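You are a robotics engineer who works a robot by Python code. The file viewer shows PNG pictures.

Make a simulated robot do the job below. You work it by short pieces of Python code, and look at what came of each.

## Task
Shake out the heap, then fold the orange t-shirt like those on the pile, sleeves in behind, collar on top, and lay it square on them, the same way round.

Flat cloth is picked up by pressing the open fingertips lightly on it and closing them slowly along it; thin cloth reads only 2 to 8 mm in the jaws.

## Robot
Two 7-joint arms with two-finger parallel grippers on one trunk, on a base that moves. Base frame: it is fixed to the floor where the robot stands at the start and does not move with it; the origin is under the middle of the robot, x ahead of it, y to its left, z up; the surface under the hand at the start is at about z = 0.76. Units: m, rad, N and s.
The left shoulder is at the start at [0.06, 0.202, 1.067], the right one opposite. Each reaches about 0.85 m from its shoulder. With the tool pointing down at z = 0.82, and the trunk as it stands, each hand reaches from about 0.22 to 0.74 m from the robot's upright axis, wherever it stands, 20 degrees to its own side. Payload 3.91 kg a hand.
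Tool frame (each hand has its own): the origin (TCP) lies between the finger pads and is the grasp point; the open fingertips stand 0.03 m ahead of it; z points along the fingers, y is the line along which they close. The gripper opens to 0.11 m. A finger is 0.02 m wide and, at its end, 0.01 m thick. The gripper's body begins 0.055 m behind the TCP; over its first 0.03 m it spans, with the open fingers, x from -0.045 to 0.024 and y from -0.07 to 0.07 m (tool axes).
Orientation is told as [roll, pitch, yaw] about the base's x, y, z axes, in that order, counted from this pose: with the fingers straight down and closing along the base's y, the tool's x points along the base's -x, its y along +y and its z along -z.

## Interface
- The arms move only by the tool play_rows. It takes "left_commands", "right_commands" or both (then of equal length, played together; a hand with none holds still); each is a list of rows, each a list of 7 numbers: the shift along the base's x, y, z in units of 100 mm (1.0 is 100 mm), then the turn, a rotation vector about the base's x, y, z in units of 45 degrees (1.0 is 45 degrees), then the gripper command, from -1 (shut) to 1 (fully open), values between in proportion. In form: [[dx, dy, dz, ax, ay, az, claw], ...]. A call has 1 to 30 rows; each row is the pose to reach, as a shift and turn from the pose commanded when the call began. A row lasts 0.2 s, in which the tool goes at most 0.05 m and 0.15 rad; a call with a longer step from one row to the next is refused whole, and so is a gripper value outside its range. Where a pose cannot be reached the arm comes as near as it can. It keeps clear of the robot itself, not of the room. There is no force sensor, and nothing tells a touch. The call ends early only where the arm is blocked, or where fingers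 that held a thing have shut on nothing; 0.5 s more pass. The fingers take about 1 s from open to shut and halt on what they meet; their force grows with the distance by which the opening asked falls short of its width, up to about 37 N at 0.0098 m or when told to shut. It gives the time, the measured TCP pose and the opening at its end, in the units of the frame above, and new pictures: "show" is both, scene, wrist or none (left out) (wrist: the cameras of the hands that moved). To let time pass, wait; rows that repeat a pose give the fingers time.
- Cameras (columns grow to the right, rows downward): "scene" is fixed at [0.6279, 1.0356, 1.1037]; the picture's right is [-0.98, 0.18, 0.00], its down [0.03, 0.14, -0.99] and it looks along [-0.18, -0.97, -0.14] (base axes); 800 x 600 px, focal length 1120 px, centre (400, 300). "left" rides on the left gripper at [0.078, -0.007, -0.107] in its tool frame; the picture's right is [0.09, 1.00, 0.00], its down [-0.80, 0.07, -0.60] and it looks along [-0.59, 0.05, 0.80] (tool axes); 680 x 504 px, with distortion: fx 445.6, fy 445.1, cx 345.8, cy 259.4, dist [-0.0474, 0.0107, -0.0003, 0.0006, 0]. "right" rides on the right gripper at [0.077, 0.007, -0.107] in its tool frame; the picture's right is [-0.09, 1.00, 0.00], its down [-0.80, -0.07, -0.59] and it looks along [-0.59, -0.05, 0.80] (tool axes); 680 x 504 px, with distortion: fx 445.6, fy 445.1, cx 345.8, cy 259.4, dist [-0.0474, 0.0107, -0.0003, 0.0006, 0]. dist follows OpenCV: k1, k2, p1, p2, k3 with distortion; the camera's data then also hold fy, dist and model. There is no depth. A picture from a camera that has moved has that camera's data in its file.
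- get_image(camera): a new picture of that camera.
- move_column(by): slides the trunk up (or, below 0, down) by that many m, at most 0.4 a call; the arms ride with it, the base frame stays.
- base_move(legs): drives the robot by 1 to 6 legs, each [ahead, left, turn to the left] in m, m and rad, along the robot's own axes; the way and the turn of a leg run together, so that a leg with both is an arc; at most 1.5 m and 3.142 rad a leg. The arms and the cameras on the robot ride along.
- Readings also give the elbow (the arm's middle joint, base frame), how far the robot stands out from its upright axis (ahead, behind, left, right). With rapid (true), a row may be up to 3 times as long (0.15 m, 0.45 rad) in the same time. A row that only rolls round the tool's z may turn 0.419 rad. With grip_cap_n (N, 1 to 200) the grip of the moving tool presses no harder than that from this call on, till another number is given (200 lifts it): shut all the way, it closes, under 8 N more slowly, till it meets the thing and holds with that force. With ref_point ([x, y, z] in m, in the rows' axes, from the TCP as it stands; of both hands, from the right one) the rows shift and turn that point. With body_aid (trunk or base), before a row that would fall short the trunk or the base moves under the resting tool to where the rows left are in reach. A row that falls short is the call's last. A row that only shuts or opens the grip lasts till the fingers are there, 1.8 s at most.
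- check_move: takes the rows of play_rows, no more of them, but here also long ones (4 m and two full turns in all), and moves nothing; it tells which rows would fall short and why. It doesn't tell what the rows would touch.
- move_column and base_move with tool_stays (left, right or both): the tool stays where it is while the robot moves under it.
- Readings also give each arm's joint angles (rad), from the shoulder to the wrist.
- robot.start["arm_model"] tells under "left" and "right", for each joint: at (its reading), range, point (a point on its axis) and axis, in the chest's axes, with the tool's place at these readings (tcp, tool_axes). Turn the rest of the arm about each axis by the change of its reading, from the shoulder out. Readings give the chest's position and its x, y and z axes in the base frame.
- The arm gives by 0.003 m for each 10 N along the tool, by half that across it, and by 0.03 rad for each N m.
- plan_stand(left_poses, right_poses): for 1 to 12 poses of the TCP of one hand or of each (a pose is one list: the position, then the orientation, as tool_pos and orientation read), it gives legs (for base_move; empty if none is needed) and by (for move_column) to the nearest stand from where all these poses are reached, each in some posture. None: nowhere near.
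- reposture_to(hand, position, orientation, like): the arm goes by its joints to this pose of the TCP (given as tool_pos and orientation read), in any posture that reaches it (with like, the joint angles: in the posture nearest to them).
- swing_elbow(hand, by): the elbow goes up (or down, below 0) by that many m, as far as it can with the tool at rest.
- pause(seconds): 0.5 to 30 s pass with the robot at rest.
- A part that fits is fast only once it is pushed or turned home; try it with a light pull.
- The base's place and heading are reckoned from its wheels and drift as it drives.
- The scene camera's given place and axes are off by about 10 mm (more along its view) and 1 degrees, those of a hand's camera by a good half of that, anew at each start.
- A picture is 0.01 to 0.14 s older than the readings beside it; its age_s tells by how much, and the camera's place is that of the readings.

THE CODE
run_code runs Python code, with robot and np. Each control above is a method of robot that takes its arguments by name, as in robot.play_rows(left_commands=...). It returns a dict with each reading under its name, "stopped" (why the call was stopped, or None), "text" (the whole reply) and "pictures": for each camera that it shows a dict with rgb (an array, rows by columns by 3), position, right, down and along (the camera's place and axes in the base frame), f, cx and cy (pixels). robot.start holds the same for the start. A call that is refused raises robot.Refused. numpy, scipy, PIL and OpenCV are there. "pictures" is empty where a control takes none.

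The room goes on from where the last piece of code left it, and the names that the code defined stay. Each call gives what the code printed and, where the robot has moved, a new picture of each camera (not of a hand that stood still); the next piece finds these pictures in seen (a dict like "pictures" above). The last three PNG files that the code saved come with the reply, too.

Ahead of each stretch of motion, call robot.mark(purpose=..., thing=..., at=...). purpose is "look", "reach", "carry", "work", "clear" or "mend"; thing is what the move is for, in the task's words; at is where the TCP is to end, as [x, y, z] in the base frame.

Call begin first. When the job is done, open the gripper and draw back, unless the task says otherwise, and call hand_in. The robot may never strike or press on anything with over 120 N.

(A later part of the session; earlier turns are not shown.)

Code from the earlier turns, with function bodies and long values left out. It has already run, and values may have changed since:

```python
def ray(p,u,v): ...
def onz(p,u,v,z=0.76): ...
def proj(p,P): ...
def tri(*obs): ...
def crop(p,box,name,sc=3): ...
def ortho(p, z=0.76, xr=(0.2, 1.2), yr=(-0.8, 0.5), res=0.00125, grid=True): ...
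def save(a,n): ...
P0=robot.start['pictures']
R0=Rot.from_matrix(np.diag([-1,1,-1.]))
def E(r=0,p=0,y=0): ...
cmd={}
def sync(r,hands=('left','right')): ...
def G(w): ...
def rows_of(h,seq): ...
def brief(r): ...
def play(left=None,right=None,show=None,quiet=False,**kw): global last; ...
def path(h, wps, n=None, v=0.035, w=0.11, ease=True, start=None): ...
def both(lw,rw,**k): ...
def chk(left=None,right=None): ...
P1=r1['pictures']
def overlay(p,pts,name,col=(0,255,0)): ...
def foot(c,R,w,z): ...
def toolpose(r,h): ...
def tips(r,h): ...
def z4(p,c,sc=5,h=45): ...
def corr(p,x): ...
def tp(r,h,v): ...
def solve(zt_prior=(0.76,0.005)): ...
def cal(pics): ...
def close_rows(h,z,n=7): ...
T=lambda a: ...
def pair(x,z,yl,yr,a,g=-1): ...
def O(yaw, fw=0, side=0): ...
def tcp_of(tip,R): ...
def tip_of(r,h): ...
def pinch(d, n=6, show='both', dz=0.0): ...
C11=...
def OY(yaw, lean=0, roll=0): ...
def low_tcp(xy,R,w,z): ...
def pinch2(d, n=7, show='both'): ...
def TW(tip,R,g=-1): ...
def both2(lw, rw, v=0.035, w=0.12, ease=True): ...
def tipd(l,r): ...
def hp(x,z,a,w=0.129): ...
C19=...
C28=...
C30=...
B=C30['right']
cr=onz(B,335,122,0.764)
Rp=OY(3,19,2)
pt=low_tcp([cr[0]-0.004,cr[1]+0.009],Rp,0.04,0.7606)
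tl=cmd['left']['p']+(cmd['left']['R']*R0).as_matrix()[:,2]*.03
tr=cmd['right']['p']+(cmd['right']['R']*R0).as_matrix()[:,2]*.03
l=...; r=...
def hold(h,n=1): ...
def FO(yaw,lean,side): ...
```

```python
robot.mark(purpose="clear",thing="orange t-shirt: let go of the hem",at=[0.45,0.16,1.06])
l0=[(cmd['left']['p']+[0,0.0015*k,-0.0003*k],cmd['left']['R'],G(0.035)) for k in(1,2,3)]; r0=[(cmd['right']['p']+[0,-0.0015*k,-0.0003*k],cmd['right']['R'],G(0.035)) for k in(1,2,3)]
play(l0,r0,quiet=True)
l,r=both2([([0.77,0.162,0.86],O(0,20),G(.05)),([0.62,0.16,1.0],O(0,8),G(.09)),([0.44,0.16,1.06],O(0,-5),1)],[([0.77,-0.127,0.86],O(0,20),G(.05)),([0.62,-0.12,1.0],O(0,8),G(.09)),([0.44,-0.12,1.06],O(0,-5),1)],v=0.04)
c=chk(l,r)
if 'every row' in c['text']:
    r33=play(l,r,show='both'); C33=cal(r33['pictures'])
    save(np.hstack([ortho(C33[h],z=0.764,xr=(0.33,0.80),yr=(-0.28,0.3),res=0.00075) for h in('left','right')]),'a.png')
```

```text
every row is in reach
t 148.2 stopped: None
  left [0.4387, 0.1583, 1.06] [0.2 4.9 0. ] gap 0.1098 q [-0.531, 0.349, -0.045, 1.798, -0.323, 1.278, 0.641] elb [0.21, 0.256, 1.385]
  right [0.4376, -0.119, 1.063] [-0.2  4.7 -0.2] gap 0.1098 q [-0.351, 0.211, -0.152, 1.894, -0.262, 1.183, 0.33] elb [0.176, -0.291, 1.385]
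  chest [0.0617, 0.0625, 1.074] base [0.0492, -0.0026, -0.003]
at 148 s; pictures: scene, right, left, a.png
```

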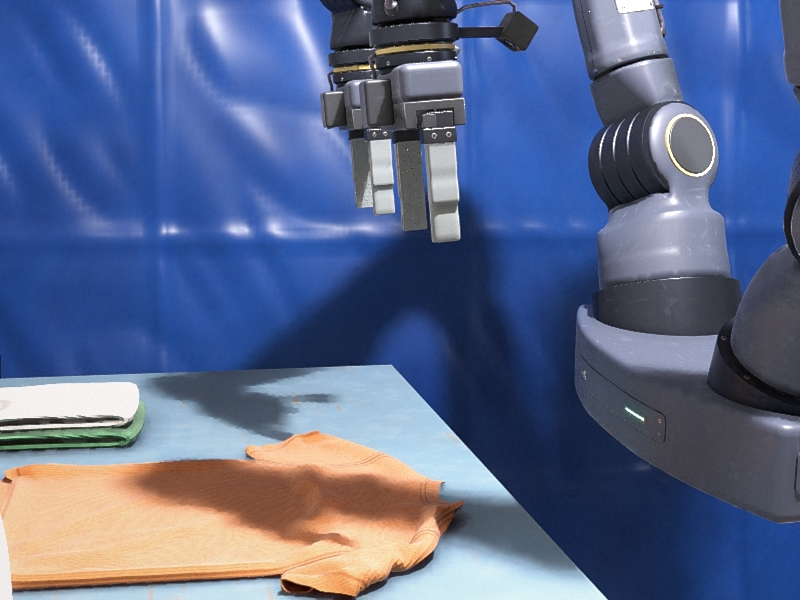

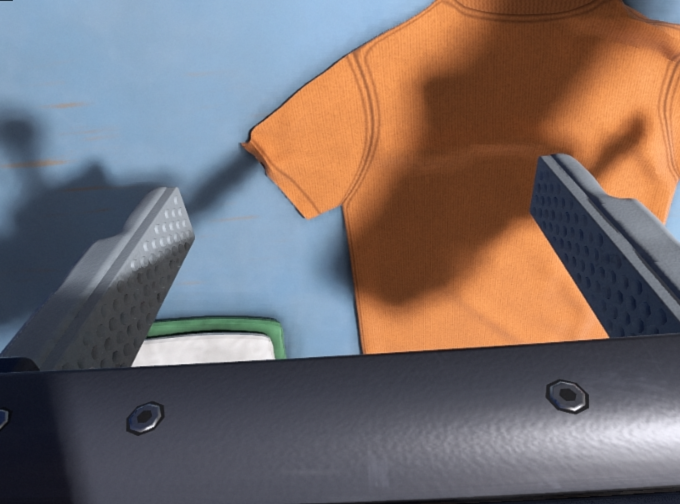

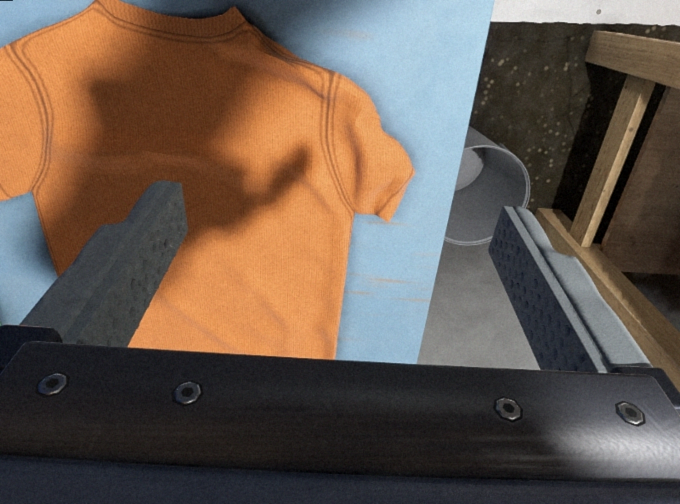

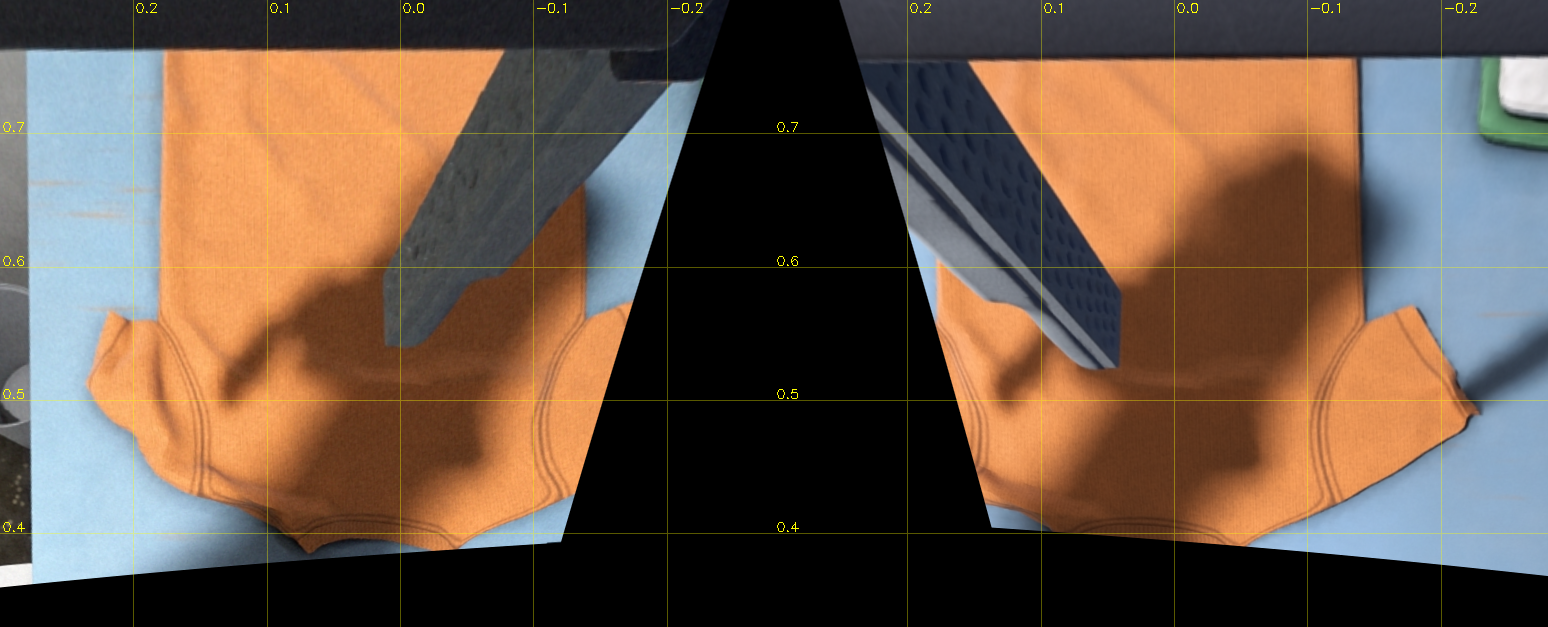

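```python
C1=cal(P1); C0=cal(P0)
A=C11['left']; B=C1['right']; B2=C19['right']; B3=C28['right']
print('far-left corner',tri((B,407,281),(A,657,236),(C30['right'],172,314)))
print('neck L',tri((B,376,292),(B3,63,349)))
print('near-right',tri((B,212,157),(B2,13,234),(C0['right'],206,329),(A,352,320)))
for z in(0.797,):
    for n,uv in dict(nl=(400,140),fl=(408,281),nr=(212,158),fr=(259,290),nm=(320,135),ml=(403,215),mr=(236,225),neckL=(376,292),neckR=(297,298)).items(): print(n,onz(B,*uv,z))
crop(A,(330,170,680,340),'a.png',4)
save(ortho(B,z=0.797,xr=(0.65,0.95),yr=(-0.47,-0.17),res=0.0004),'b.png')
crop(C33['left'],(300,50,440,240),'c.png',5)
```

```text
far-left corner (array([ 0.8863, -0.2291,  0.7974]), [0.0005202983813474072, 0.0011657317852862387, 0.00166180028914889])
neck L (array([ 0.8087, -0.2687,  0.8631]), [0.009047013749143962, 0.009047013749143976])
near-right (array([ 0.7015, -0.408 ,  0.7924]), [0.0004391806545750408, 0.001375050570236779, 0.0007403471101115615, 0.0014356609473800274])
nl [ 0.6973 -0.2376  0.797 ]
fl [ 0.8863 -0.2283  0.797 ]
nr [ 0.7002 -0.4063  0.797 ]
fr [ 0.8864 -0.406   0.797 ]
nm [ 0.6863 -0.3064  0.797 ]
ml [ 0.7838 -0.2346  0.797 ]
mr [ 0.7815 -0.4059  0.797 ]
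neckL [ 0.903  -0.2664  0.797 ]
neckR [ 0.9056 -0.3631  0.797 ]
at 148 s; pictures: a.png, b.png, c.png
```

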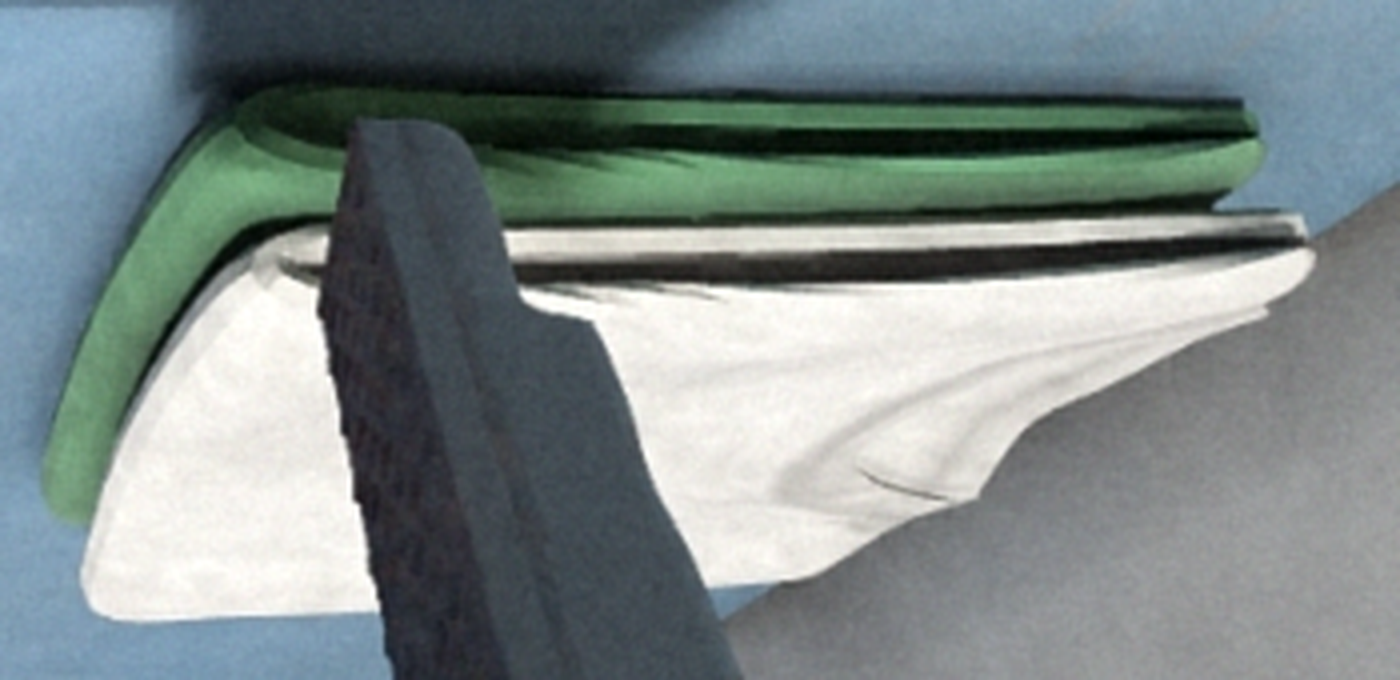

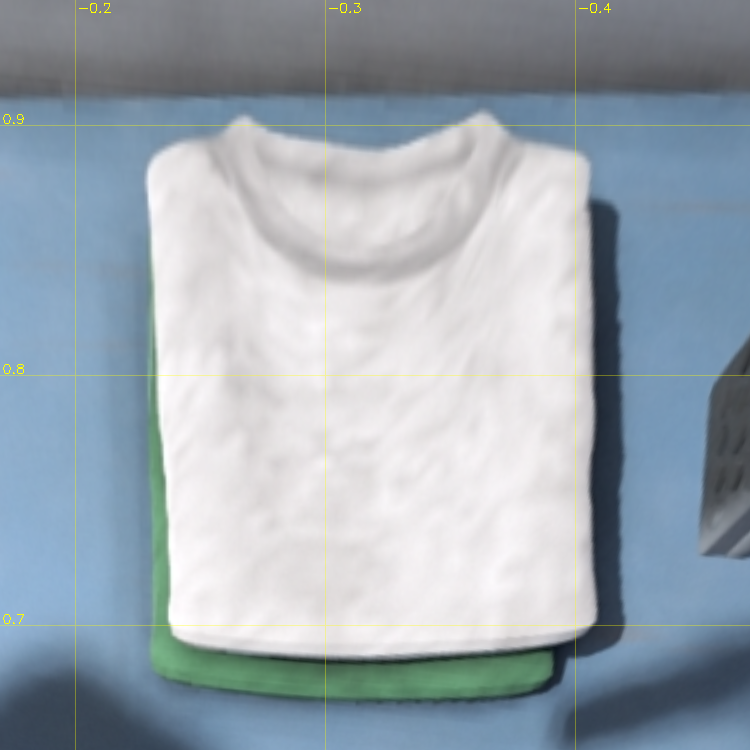

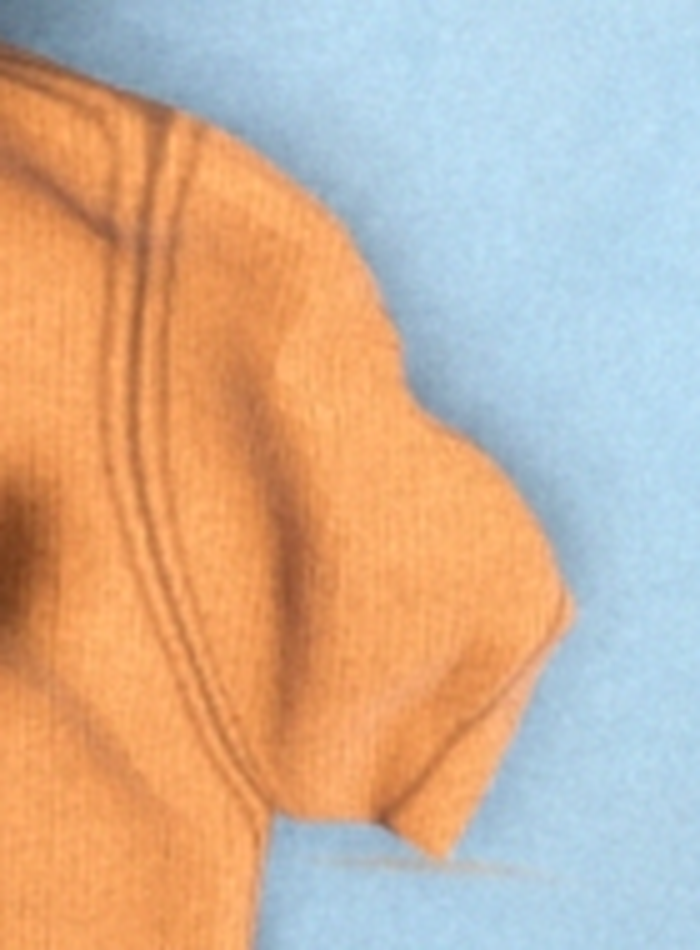

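```python
Ra=OY(-19,0,-3)
l,r=both2([TW([0.52,0.22,0.83],Ra,G(.04)),TW([0.524,0.220,0.7615],Ra,G(.04))],[([0.44,-0.24,1.02],OY(25,0),1),([0.44,-0.27,1.01],OY(30,0),1)],v=0.032)
if 'every row' in chk(l,r)['text']:
    robot.mark(purpose="reach",thing="orange t-shirt: left cuff",at=list(l[-1][0]))
    r34=play(l,r,show='both')
```

```text
every row is in reach
t 151.3 stopped: None
  left [0.524, 0.2202, 0.7926] [ -3.3  -0.3 -18.7] gap 0.0403 q [-0.152, 0.908, -0.187, 1.773, -0.421, 0.524, 0.084] elb [0.373, 0.235, 1.276]
  right [0.438, -0.2695, 1.0124] [-0.1  0.  29.9] gap 0.1098 q [0.052, 0.187, -0.239, 1.946, -0.291, 0.939, -0.646] elb [0.172, -0.318, 1.377]
  chest [0.0618, 0.0624, 1.074] base [0.0491, -0.0026, -0.002]
at 151 s; pictures: scene, right, left
```

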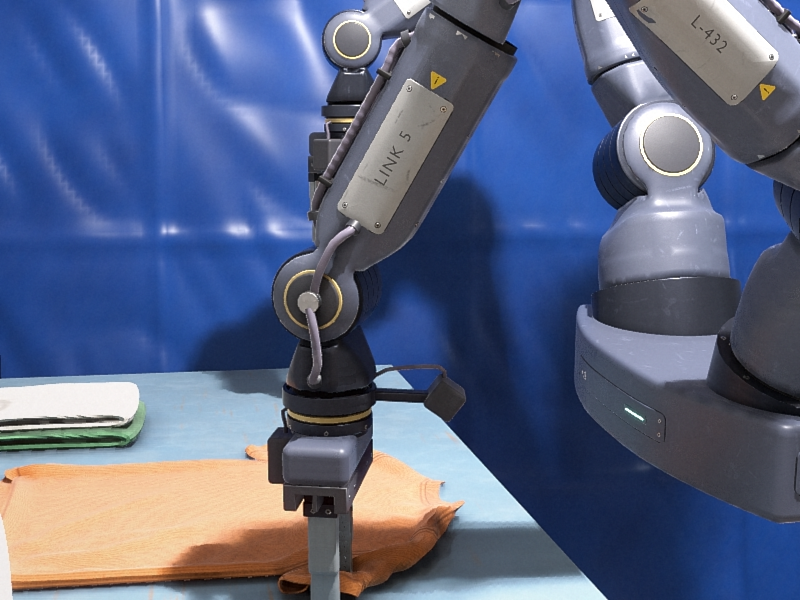

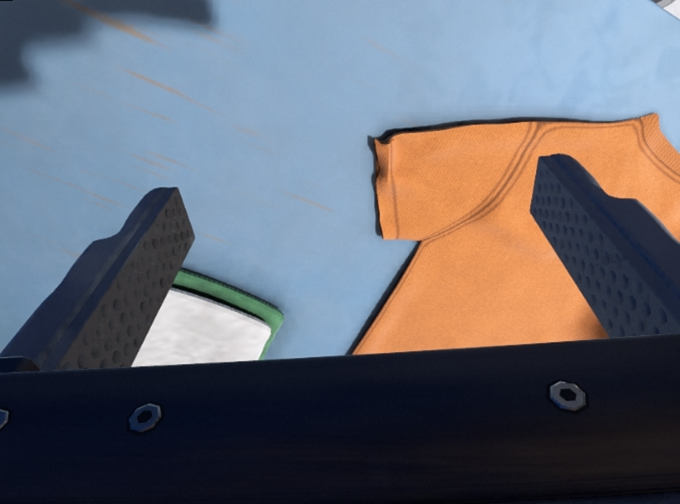

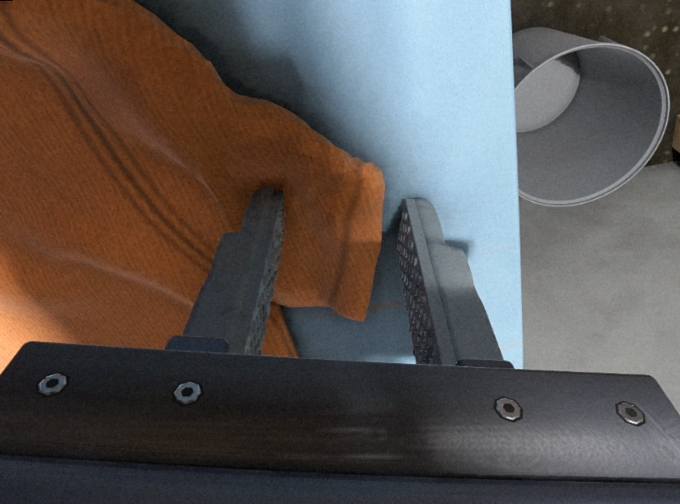

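```python
robot.mark(purpose="work",thing="orange t-shirt: fold the left sleeve onto the back",at=[0.53,-0.005,0.805])
r35=pinch2({'left':[-0.003,-0.009,0.0002]},n=6,show=None)
if r35['left_finger_gap']>0.002:
    l=path('left',[TW([0.522,0.188,0.80],FO(-15,0,0)),TW([0.524,0.148,0.832],FO(-6,0,6)),TW([0.526,0.10,0.84],FO(5,0,14)),TW([0.528,0.052,0.822],FO(15,0,22)),TW([0.53,0.012,0.783],FO(22,0,30))],v=0.018,w=0.09)
    if 'every row' in chk(l,hold('right',len(l)))['text']:
        r36=play(l,show='both'); C36=cal(r36['pictures']); pr=cal({'right':robot.get_image(camera='right')['pictures']['right']})['right']; save(pr['rgb'],'a.png')
```

```text
t 152.8 stopped: None
  left [0.5218, 0.2111, 0.7931] [ -3.    0.  -18.8] gap 0.0042 q [-0.18, 0.916, -0.192, 1.777, -0.421, 0.524, 0.106] elb [0.373, 0.227, 1.277]
  right [0.4381, -0.2696, 1.0124] [-0.1  0.  29.9] gap 0.1098 q [0.052, 0.187, -0.239, 1.946, -0.291, 0.939, -0.646] elb [0.172, -0.318, 1.378]
  chest [0.0618, 0.0623, 1.074] base [0.0492, -0.0026, -0.002]
every row is in reach
t 157.7 stopped: None
  left [0.5298, -0.0028, 0.809] [ 28.1 -11.2  19.1] gap 0.0042 q [-0.89, 1.489, -0.454, 1.107, -0.244, 1.22, 1.239] elb [0.321, -0.035, 1.183]
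  right [0.438, -0.2702, 1.0121] [-0.1  0.  30. ] gap 0.1098 q [0.052, 0.187, -0.237, 1.946, -0.291, 0.939, -0.646] elb [0.172, -0.318, 1.377]
  chest [0.0619, 0.0614, 1.074] base [0.0492, -0.0026, -0.002]
at 158 s; pictures: scene, left, a.png
```

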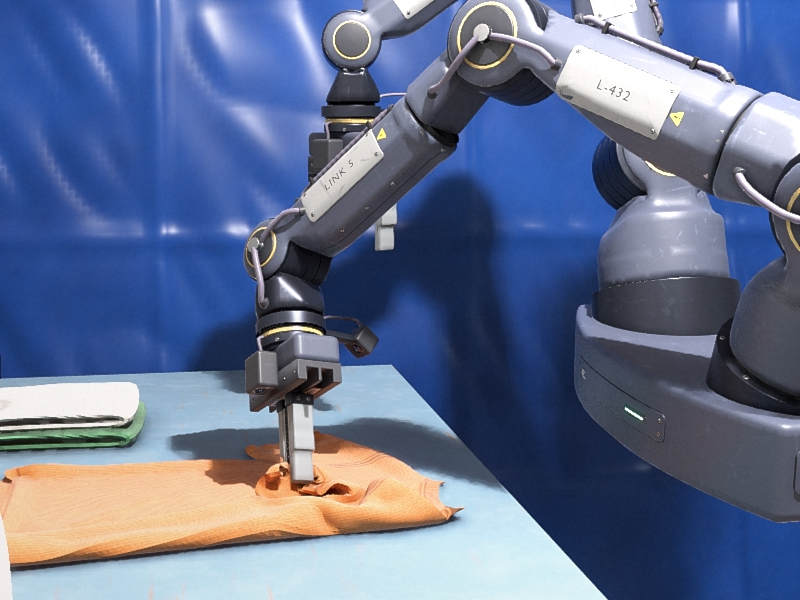

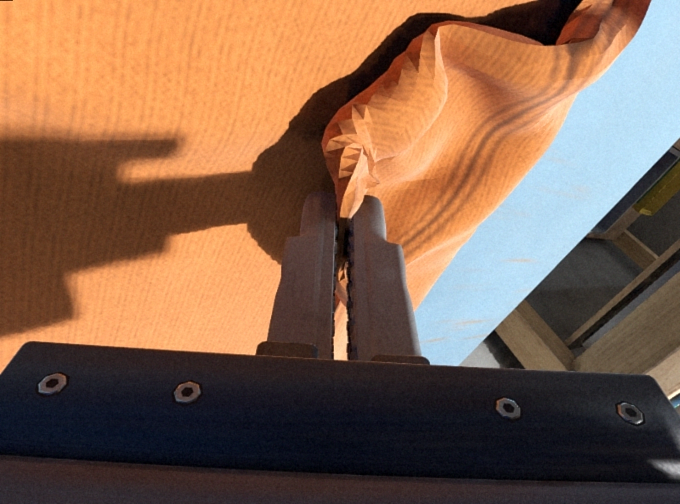

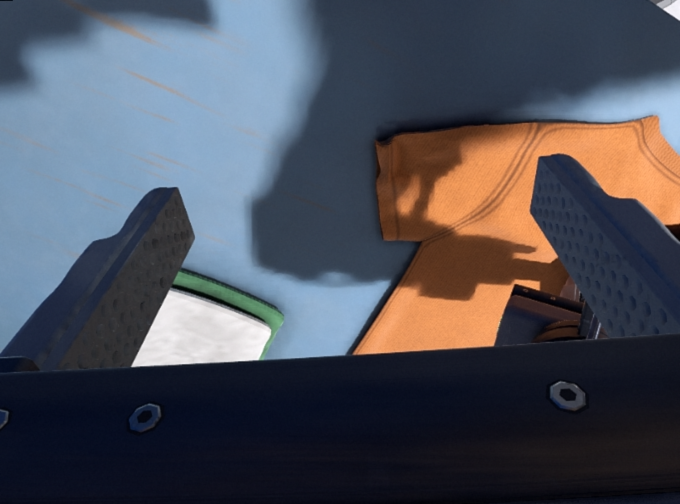

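```python
Sc=C36['scene'];A=C36['left']
def orange(rgb):
    f=rgb.astype(float); return (f[...,0]>f[...,2]*1.35+8)&(f[...,0]>f[...,1]*1.15)
def near_edge(Sc,z=0.764,us=range(20,470,30)):
    m=orange(Sc['rgb']); out=[]
    for u in us:
        v=np.nonzero(m[425:,u])[0]
        if len(v): out.append(onz(Sc,u,425+v.max()+0.5,z)[:2])
    return np.array(out)
print(near_edge(Sc).T)
for uv in[(640,22),(575,95),(545,150),(480,225),(418,310)]: print(uv,onz(A,*uv,0.768))
print(near_edge(C33['scene']).T)
crop(Sc,(0,420,480,600),'a.png',3)
```

```text
[[0.7664 0.7433 0.7199 0.6959 0.6719 0.6474 0.6225 0.5971 0.5714 0.5453
  0.5193 0.4921 0.4648 0.437  0.4082]
 [0.1269 0.1243 0.1217 0.1213 0.1163 0.1135 0.1108 0.1031 0.1026 0.0997
  0.1017 0.0962 0.0931 0.09   0.0842]]
(640, 22) [0.4274 0.1165 0.768 ]
(575, 95) [0.4621 0.1118 0.768 ]
(545, 150) [0.4887 0.1222 0.768 ]
(480, 225) [0.5372 0.1189 0.768 ]
(418, 310) [0.6073 0.1262 0.768 ]
[[0.7589 0.7368 0.7143 0.6919 0.6691 0.6462 0.6231 0.5999 0.5764 0.5558
  0.5335 0.512  0.4839 0.4559 0.416 ]
 [0.1799 0.1798 0.1818 0.1797 0.1817 0.1837 0.1836 0.1856 0.1856 0.2213
  0.2271 0.2385 0.208  0.1876 0.1196]]
at 158 s; pictures: a.png
```

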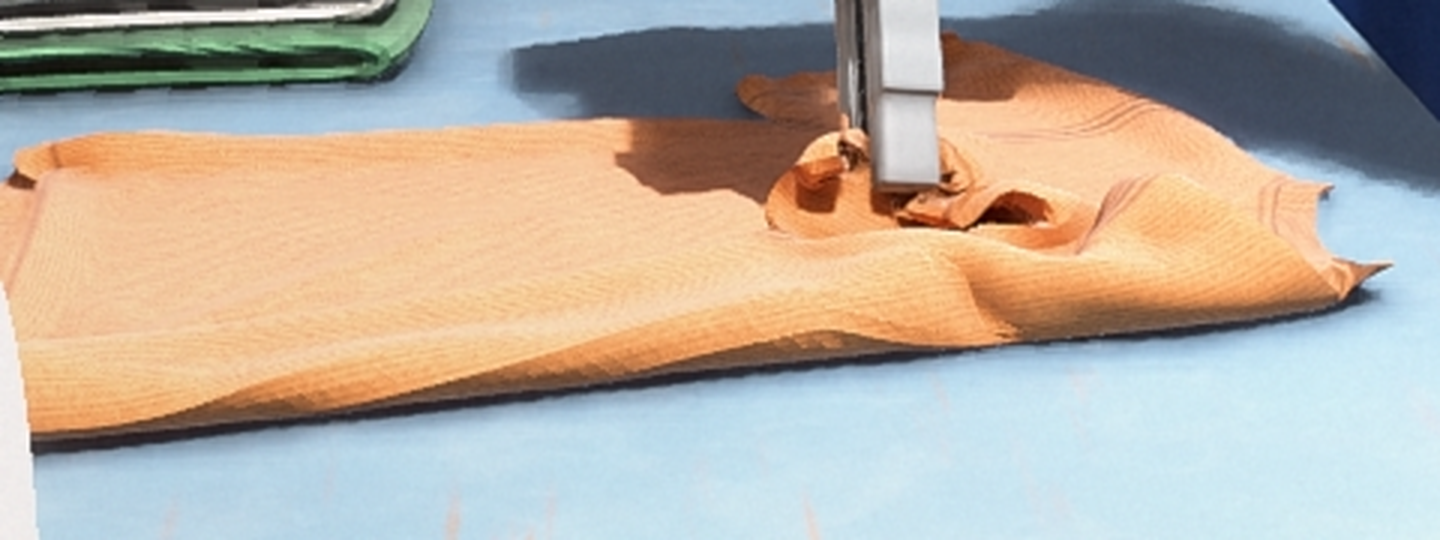

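```python
l=path('left',[TW([0.531,0.003,0.775],FO(22,0,33))],v=0.006)
play(l,quiet=True)
robot.mark(purpose="clear",thing="orange t-shirt: let go of the left cuff",at=[0.50,0.15,1.04])
c=cmd['left']; l0=[(c['p']+[0,-0.002*k,0.002*k],c['R'],G(0.03)) for k in(1,2,3)]
play(l0,quiet=True)
Rb=OY(29,0,3)
l,r=both2([([0.53,-0.04,0.865],FO(20,0,28),G(.04)),([0.50,0.06,0.98],FO(8,0,8),G(.08)),([0.47,0.13,1.05],O(-8,-3),1)],[([0.44,-0.27,1.01],OY(30,0),1),([0.46,-0.255,0.98],OY(30,0),G(.07)),TW([0.50,-0.21,0.86],Rb,G(.04))],v=0.035)
if 'every row' in chk(l,r)['text']:
    r37=play(l,r,show='both'); C37=cal(r37['pictures'])
    save(ortho(C37['left'],z=0.77,xr=(0.33,0.85),yr=(-0.2,0.25),res=0.0006),'a.png')
```

```text
every row is in reach
t 163.4 stopped: None
  left [0.4704, 0.13, 1.0499] [-0.3  2.6 -7.8] gap 0.1098 q [-0.717, 0.471, -0.271, 1.707, -0.241, 1.208, 0.447] elb [0.225, 0.21, 1.384]
  right [0.4988, -0.2103, 0.8923] [ 2.8 -0.3 29. ] gap 0.0395 q [0.079, 0.599, -0.141, 1.859, -0.267, 0.665, -0.492] elb [0.299, -0.311, 1.324]
  chest [0.0621, 0.0623, 1.074] base [0.0492, -0.0026, -0.002]
at 163 s; pictures: scene, right, left, a.png
```

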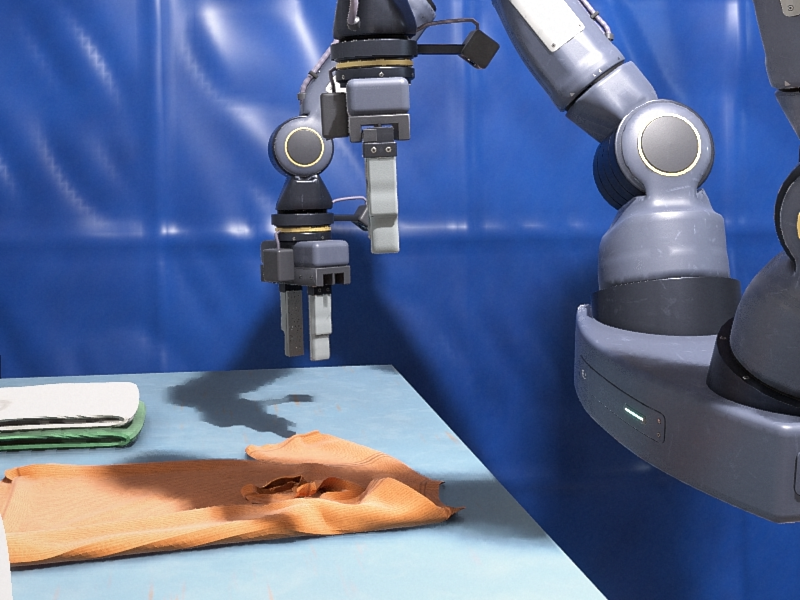

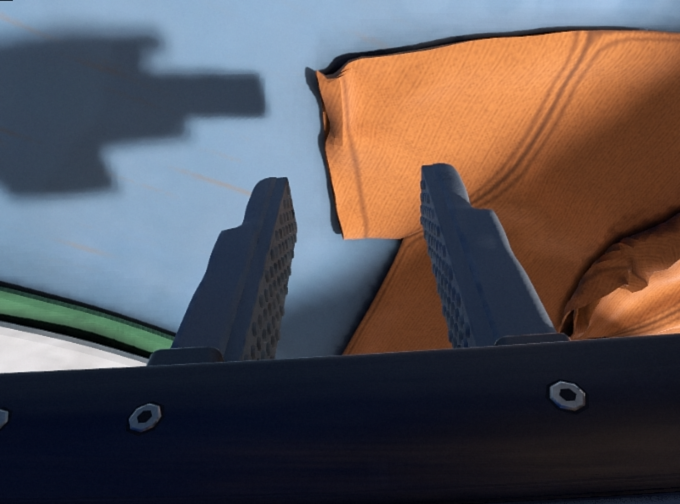

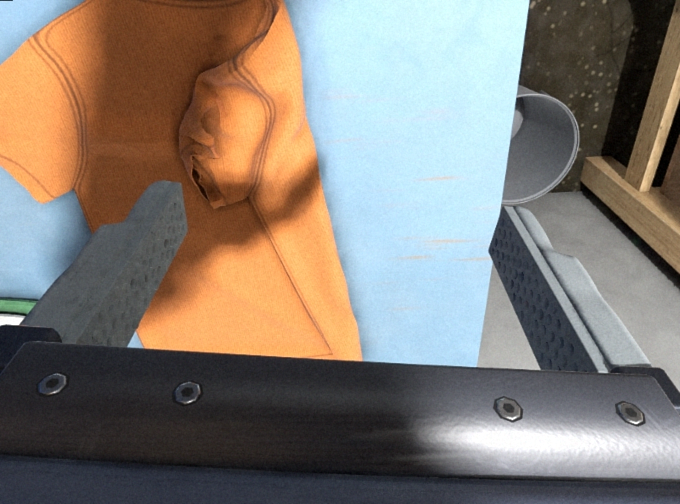

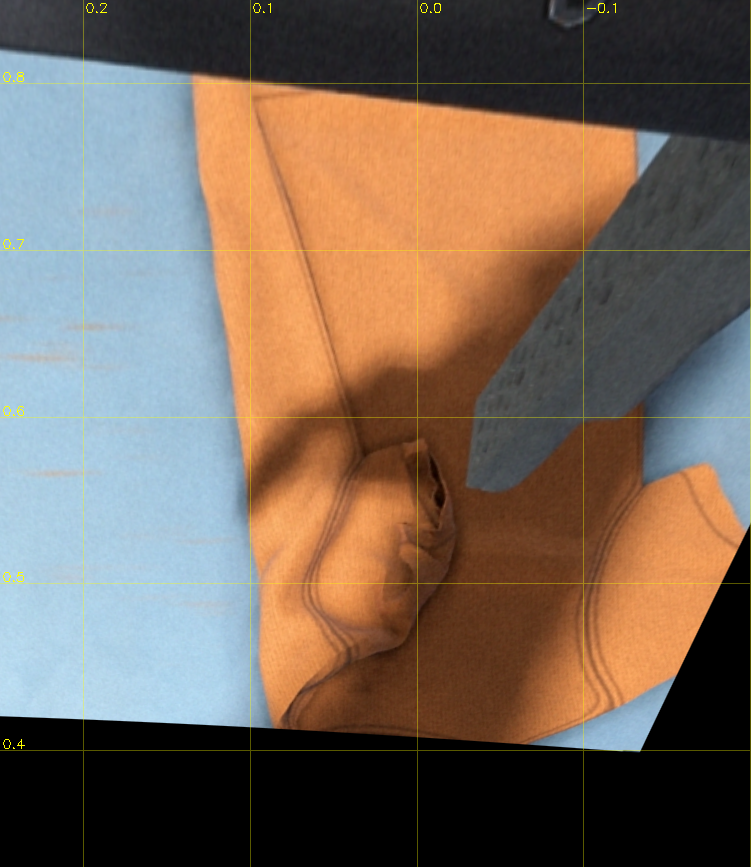

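```python
crop(C37['left'],(160,0,330,230),'a.png',5)
crop(C37['right'],(540,190,680,350),'b.png',6)
crop(C37['scene'],(220,455,470,550),'c.png',6)
```

```text
at 163 s; pictures: a.png, b.png, c.png
```

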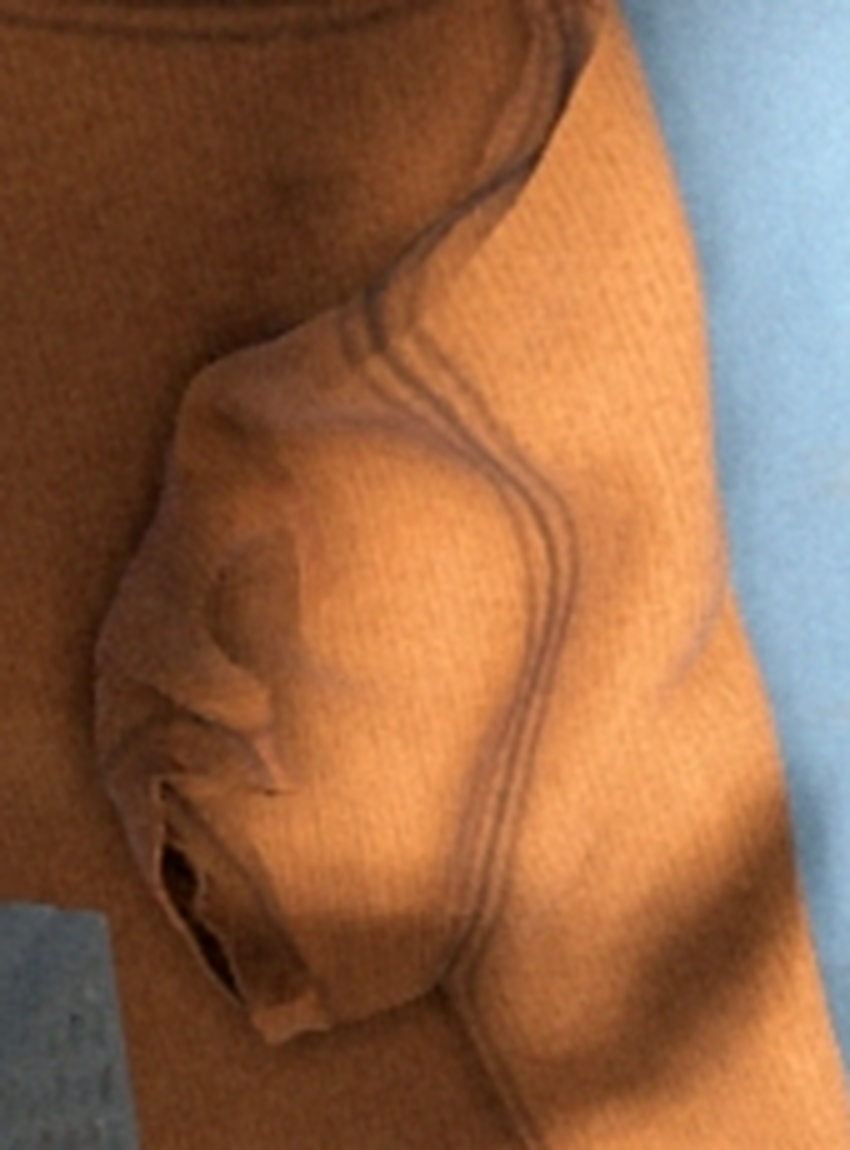

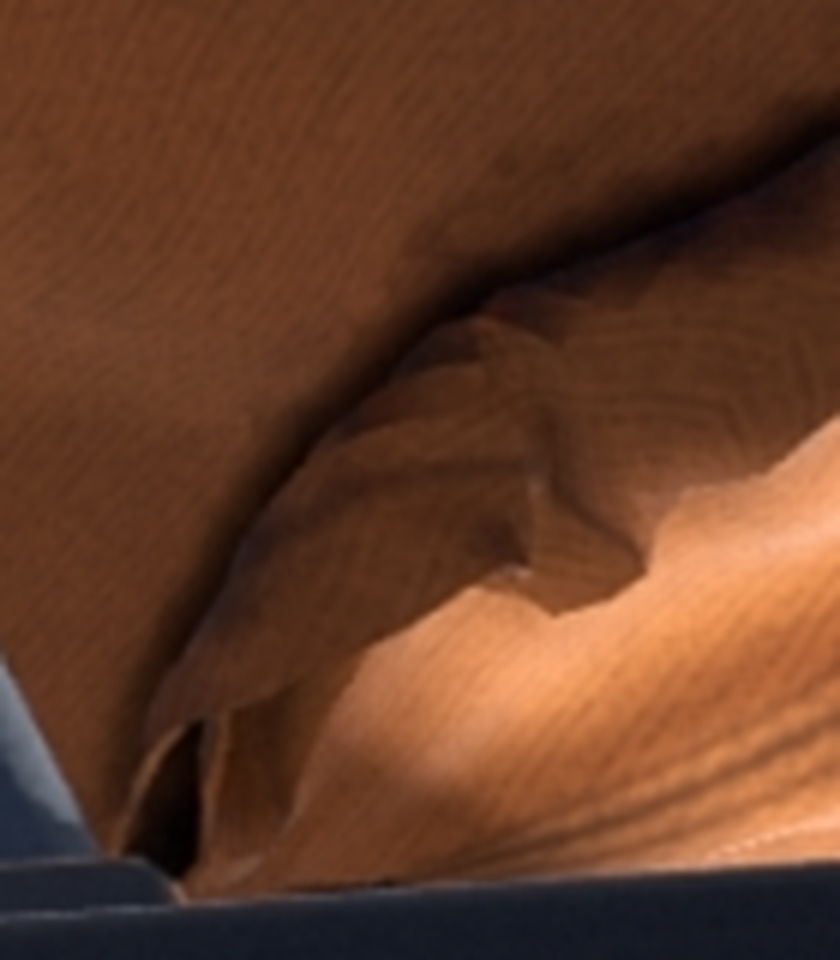

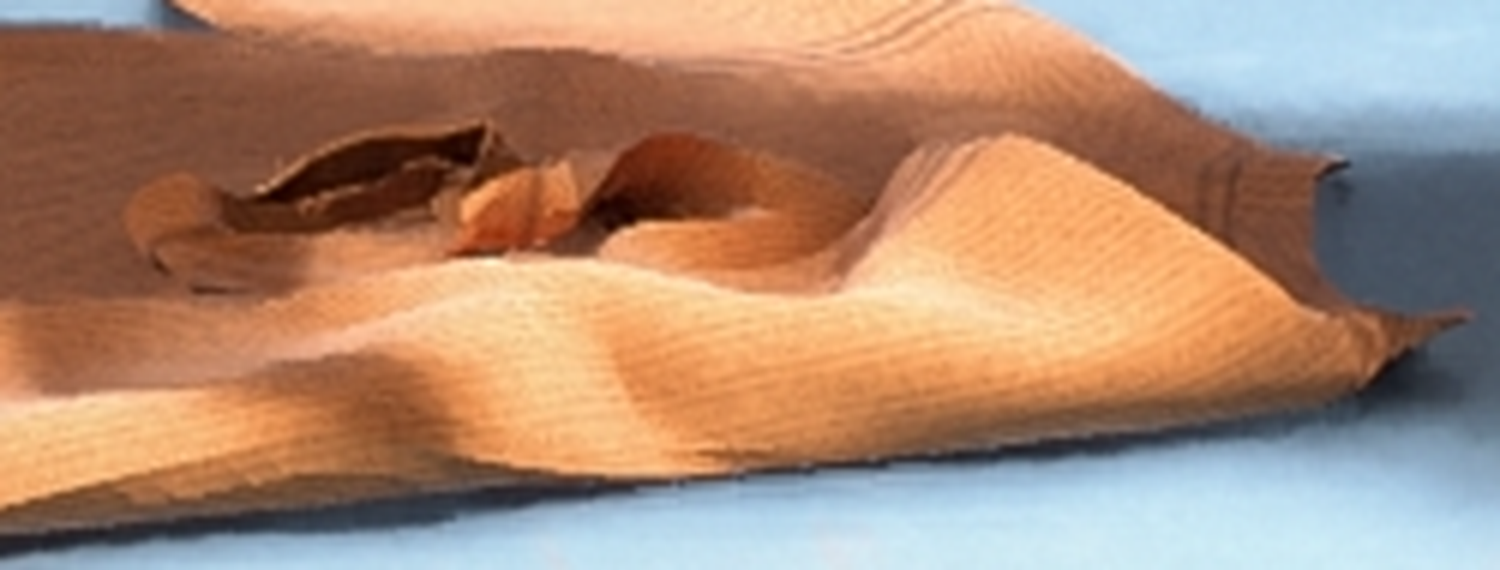

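```python
A,B,Sc=C37['left'],C37['right'],C37['scene']
print('tip',tri((A,216.6,158),(B,632.5,292.5)),tri((A,216.6,158),(B,632.5,292.5),(Sc,295,496.7)))
print('tip2',tri((A,213.6,140),(B,648.3,285.3)))
print('cuff kink',tri((A,192.5,156),(B,626,285),(Sc,301,475.5)))
print('shoulder pt',tri((A,235,69),(Sc,375,479)))
print('underarm end',tri((A,214,207),(Sc,242,489)))
for uv in[(180,150),(197,75),(185,110),(250,196)]: print(uv,onz(A,*uv,0.772))
```

```text
tip (array([0.5331, 0.0119, 0.7758]), [0.0010740127654698273, 0.0010740127654699082]) (array([0.5335, 0.0128, 0.7731]), [0.002264300110444126, 0.0014671572235797881, 0.0019478800365178024])
tip2 (array([0.5195, 0.0129, 0.7782]), [0.0025298042083230343, 0.002529804208323042])
cuff kink (array([ 0.5261, -0.0068,  0.7849]), [0.0018114390062105605, 0.0013998431157360091, 0.0010488797314731197])
shoulder pt (array([0.4593, 0.0458, 0.7942]), [0.0023861784842993034, 0.0023861784842992375])
underarm end (array([ 0.5821, -0.0004,  0.7773]), [8.264547836207679e-05, 8.264547836203827e-05])
(180, 150) [ 0.5263 -0.0211  0.772 ]
(197, 75) [0.4635 0.0088 0.772 ]
(185, 110) [ 0.4912 -0.008   0.772 ]
(250, 196) [0.575  0.0347 0.772 ]
at 163 s; pictures: none, as the robot has not moved
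```

```python
Rb=OY(16,0,0)
l,r=both2([([0.62,0.135,1.0],O(-5,10),G(.07)),TW([0.745,0.115,0.85],O(0,18),G(.04))],[TW([0.53,-0.09,0.85],OY(20,0),G(.035)),TW([0.551,-0.007,0.805],Rb,G(.035))],v=0.033)
if 'every row' in chk(l,r)['text']:
    robot.mark(purpose="reach",thing="orange t-shirt: left cuff and left hem corner",at=[0.552,-0.006,0.799])
    r38=play(l,r,show='both'); C38=cal(r38['pictures'])
    save(ortho(C38['left'],z=0.77,xr=(0.68,0.88),yr=(-0.02,0.2),res=0.0003),'a.png')
```

```text
every row is in reach
t 166.8 stopped: None
  left [0.7351, 0.1151, 0.8786] [  0.2 -18.6   0.1] gap 0.0399 q [-0.426, 1.183, -0.363, 1.025, -0.215, 0.752, 0.396] elb [0.395, 0.124, 1.231]
  right [0.5493, -0.0064, 0.8367] [-0.4 -0.3 16. ] gap 0.0365 q [-0.403, 0.979, -0.192, 1.625, -0.223, 0.625, 0.192] elb [0.367, -0.162, 1.281]
  chest [0.063, 0.0628, 1.0739] base [0.0492, -0.0026, -0.002]
at 167 s; pictures: scene, right, left, a.png
```

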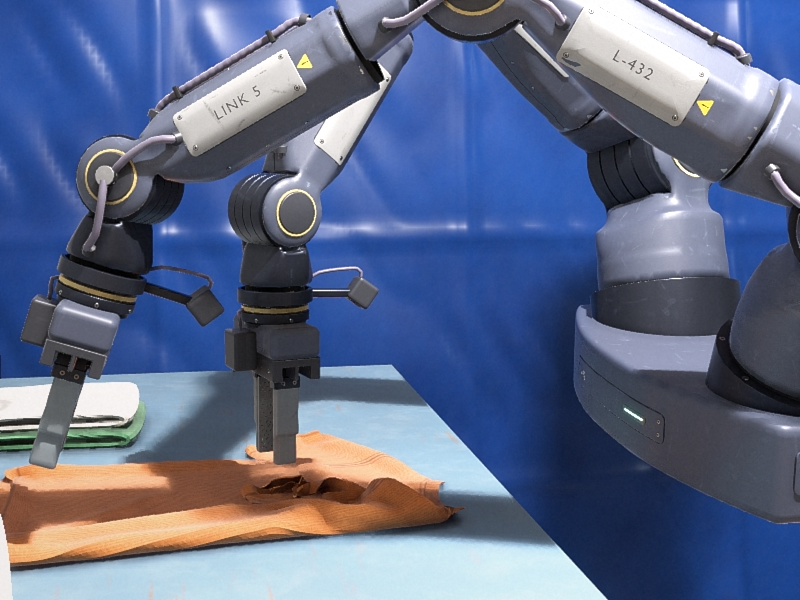

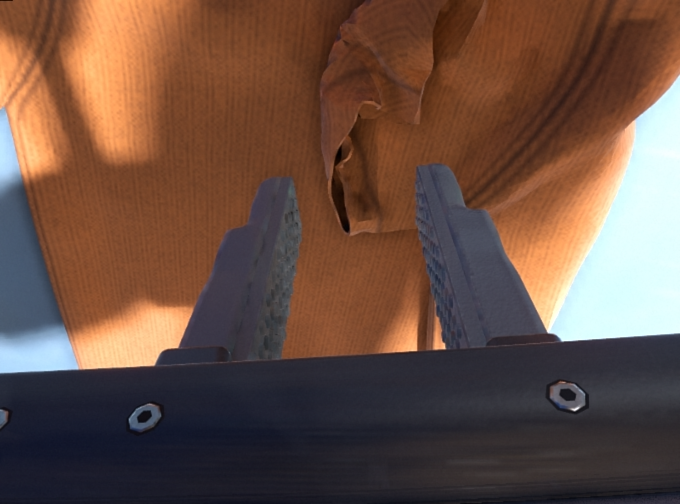

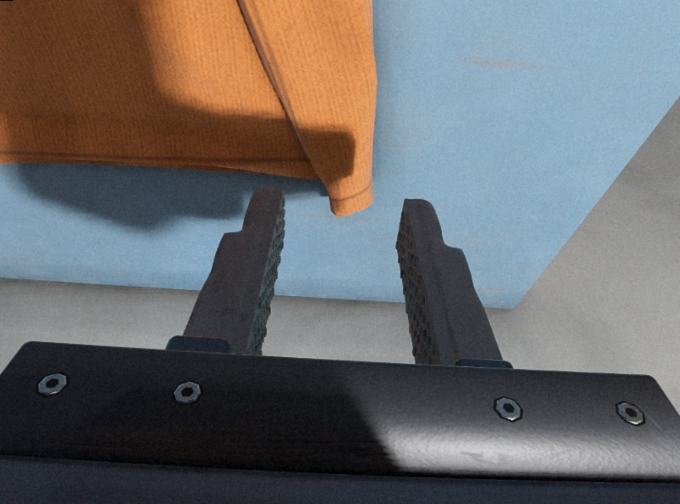

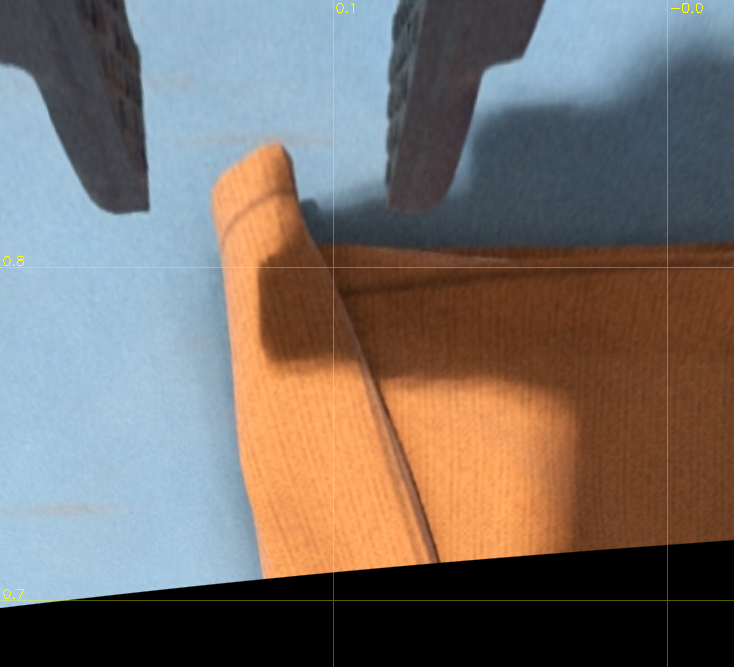

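```python
for uv in[(336,215),(370,207)]: print(onz(C38['left'],*uv,0.775))
for uv in[(348,234),(330,170),(322,100),(360,113),(420,122)]: print(onz(C38['right'],*uv,0.78))
Rl=FO(8,26,0)
pl=low_tcp([0.820,0.122],Rl,0.04,0.764)
Rb=OY(10,0,0)
l,r=both2([(pl+[-0.008,0,0.03],Rl,G(.04)),(pl,Rl,G(.04))],[TW([0.552,-0.005,0.787],Rb,G(.033)),TW([0.553,-0.004,0.7695],Rb,G(.033))],v=0.02)
if 'every row' in chk(l,r)['text']:
    r39=play(l,r,show='both')
```

```text
[0.8307 0.116  0.775 ]
[0.8212 0.1355 0.775 ]
[ 0.5803 -0.0035  0.78  ]
[ 0.5541 -0.0153  0.78  ]
[ 0.5296 -0.0222  0.78  ]
[ 0.5314 -0.0089  0.78  ]
[0.5305 0.0118 0.78  ]
every row is in reach
t 169.4 stopped: None
  left [0.8061, 0.1223, 0.7981] [ -4.  -26.3   9. ] gap 0.0399 q [-0.295, 1.473, -0.398, 0.677, -0.182, 0.642, 0.497] elb [0.4319, 0.121, 1.131]
  right [0.5517, -0.0043, 0.8012] [-0.2 -0.2 10. ] gap 0.0334 q [-0.396, 1.072, -0.209, 1.59, -0.192, 0.565, 0.276] elb [0.383, -0.149, 1.258]
  chest [0.0631, 0.0628, 1.0739] base [0.0492, -0.0026, -0.003]
at 169 s; pictures: scene, right, left
```

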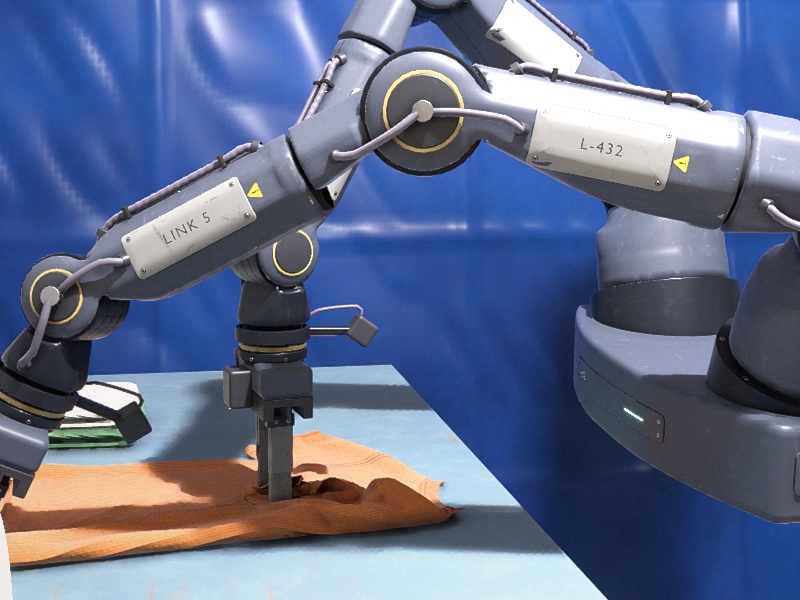

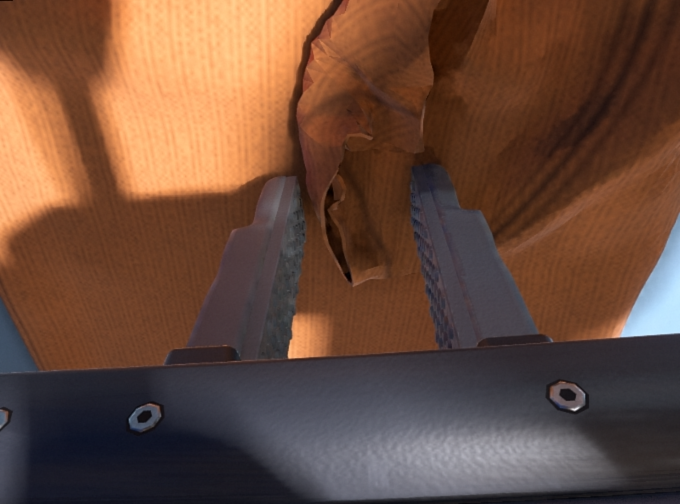

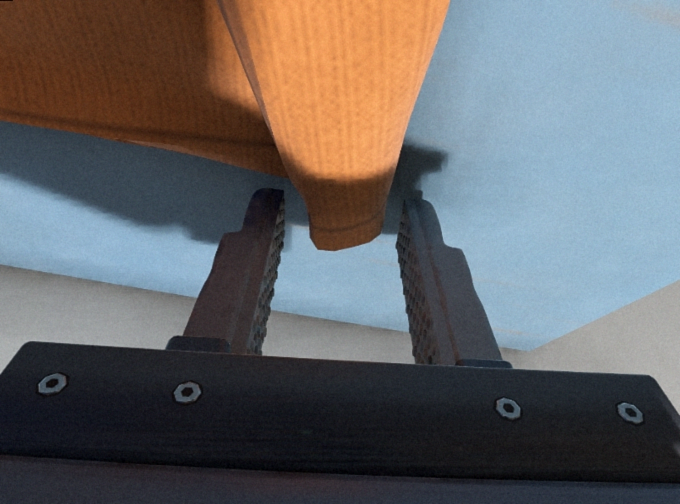

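```python
robot.mark(purpose="work",thing="orange t-shirt: straighten the left side fold",at=[0.80,0.058,0.803])
r40=pinch2({'left':[0,-0.003,0.001],'right':[0,0.002,-0.002]},n=6,show=None)
Lw=[TW([0.82,0.112,0.788],FO(6,26,0)),TW([0.817,0.085,0.797],FO(3,26,2)),TW([0.815,0.058,0.778],FO(0,26,5))]
Rw=[TW([0.544,0.016,0.793],FO(8,0,12)),TW([0.531,0.016,0.80],FO(4,0,22)),TW([0.531,-0.001,0.776],FO(2,0,28))]
l,r=both2(Lw,Rw,v=0.012,w=0.07)
if 'every row' in chk(l,r)['text'] and min(r40['left_finger_gap'],r40['right_finger_gap'])>0.0015:
    r41=play(l,r,show='both'); C41=cal(r41['pictures']); print(near_edge(C41['scene']).T)
```

```text
t 173.7 stopped: None
  left [0.8067, 0.1192, 0.7985] [ -3.7 -26.    9. ] gap 0.0038 q [-0.297, 1.482, -0.398, 0.656, -0.183, 0.661, 0.503] elb [0.432, 0.119, 1.128]
  right [0.5513, -0.0019, 0.7994] [-0.3 -0.2 10.2] gap 0.003 q [-0.4, 1.079, -0.209, 1.588, -0.194, 0.564, 0.279] elb [0.384, -0.147, 1.256]
  chest [0.0631, 0.0628, 1.0739] base [0.0492, -0.0026, -0.002]
every row is in reach
t 177.0 stopped: None
  left [0.8014, 0.0556, 0.8049] [  5.7 -26.5  -2.5] gap 0.0038 q [-0.394, 1.606, -0.443, 0.471, -0.253, 0.819, 0.501] elb [0.422, 0.076, 1.1]
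  right [0.5288, -0.0146, 0.8044] [27.6 -1.   1.5] gap 0.003 q [0.176, 1.0, 0.239, 1.745, -0.026, 0.403, -0.059] elb [0.389, -0.311, 1.221]
  chest [0.063, 0.0622, 1.0736] base [0.0492, -0.0026, -0.003]
[[0.7714 0.7458 0.7214 0.6972 0.6726 0.6477 0.6224 0.5967 0.5707 0.5448
  0.5187 0.4925 0.4648 0.4365 0.4082]
 [0.092  0.1034 0.1054 0.1025 0.0996 0.0967 0.0938 0.0932 0.0902 0.0947
  0.0967 0.0987 0.0931 0.0874 0.0842]]
at 177 s; pictures: scene, right, left
```

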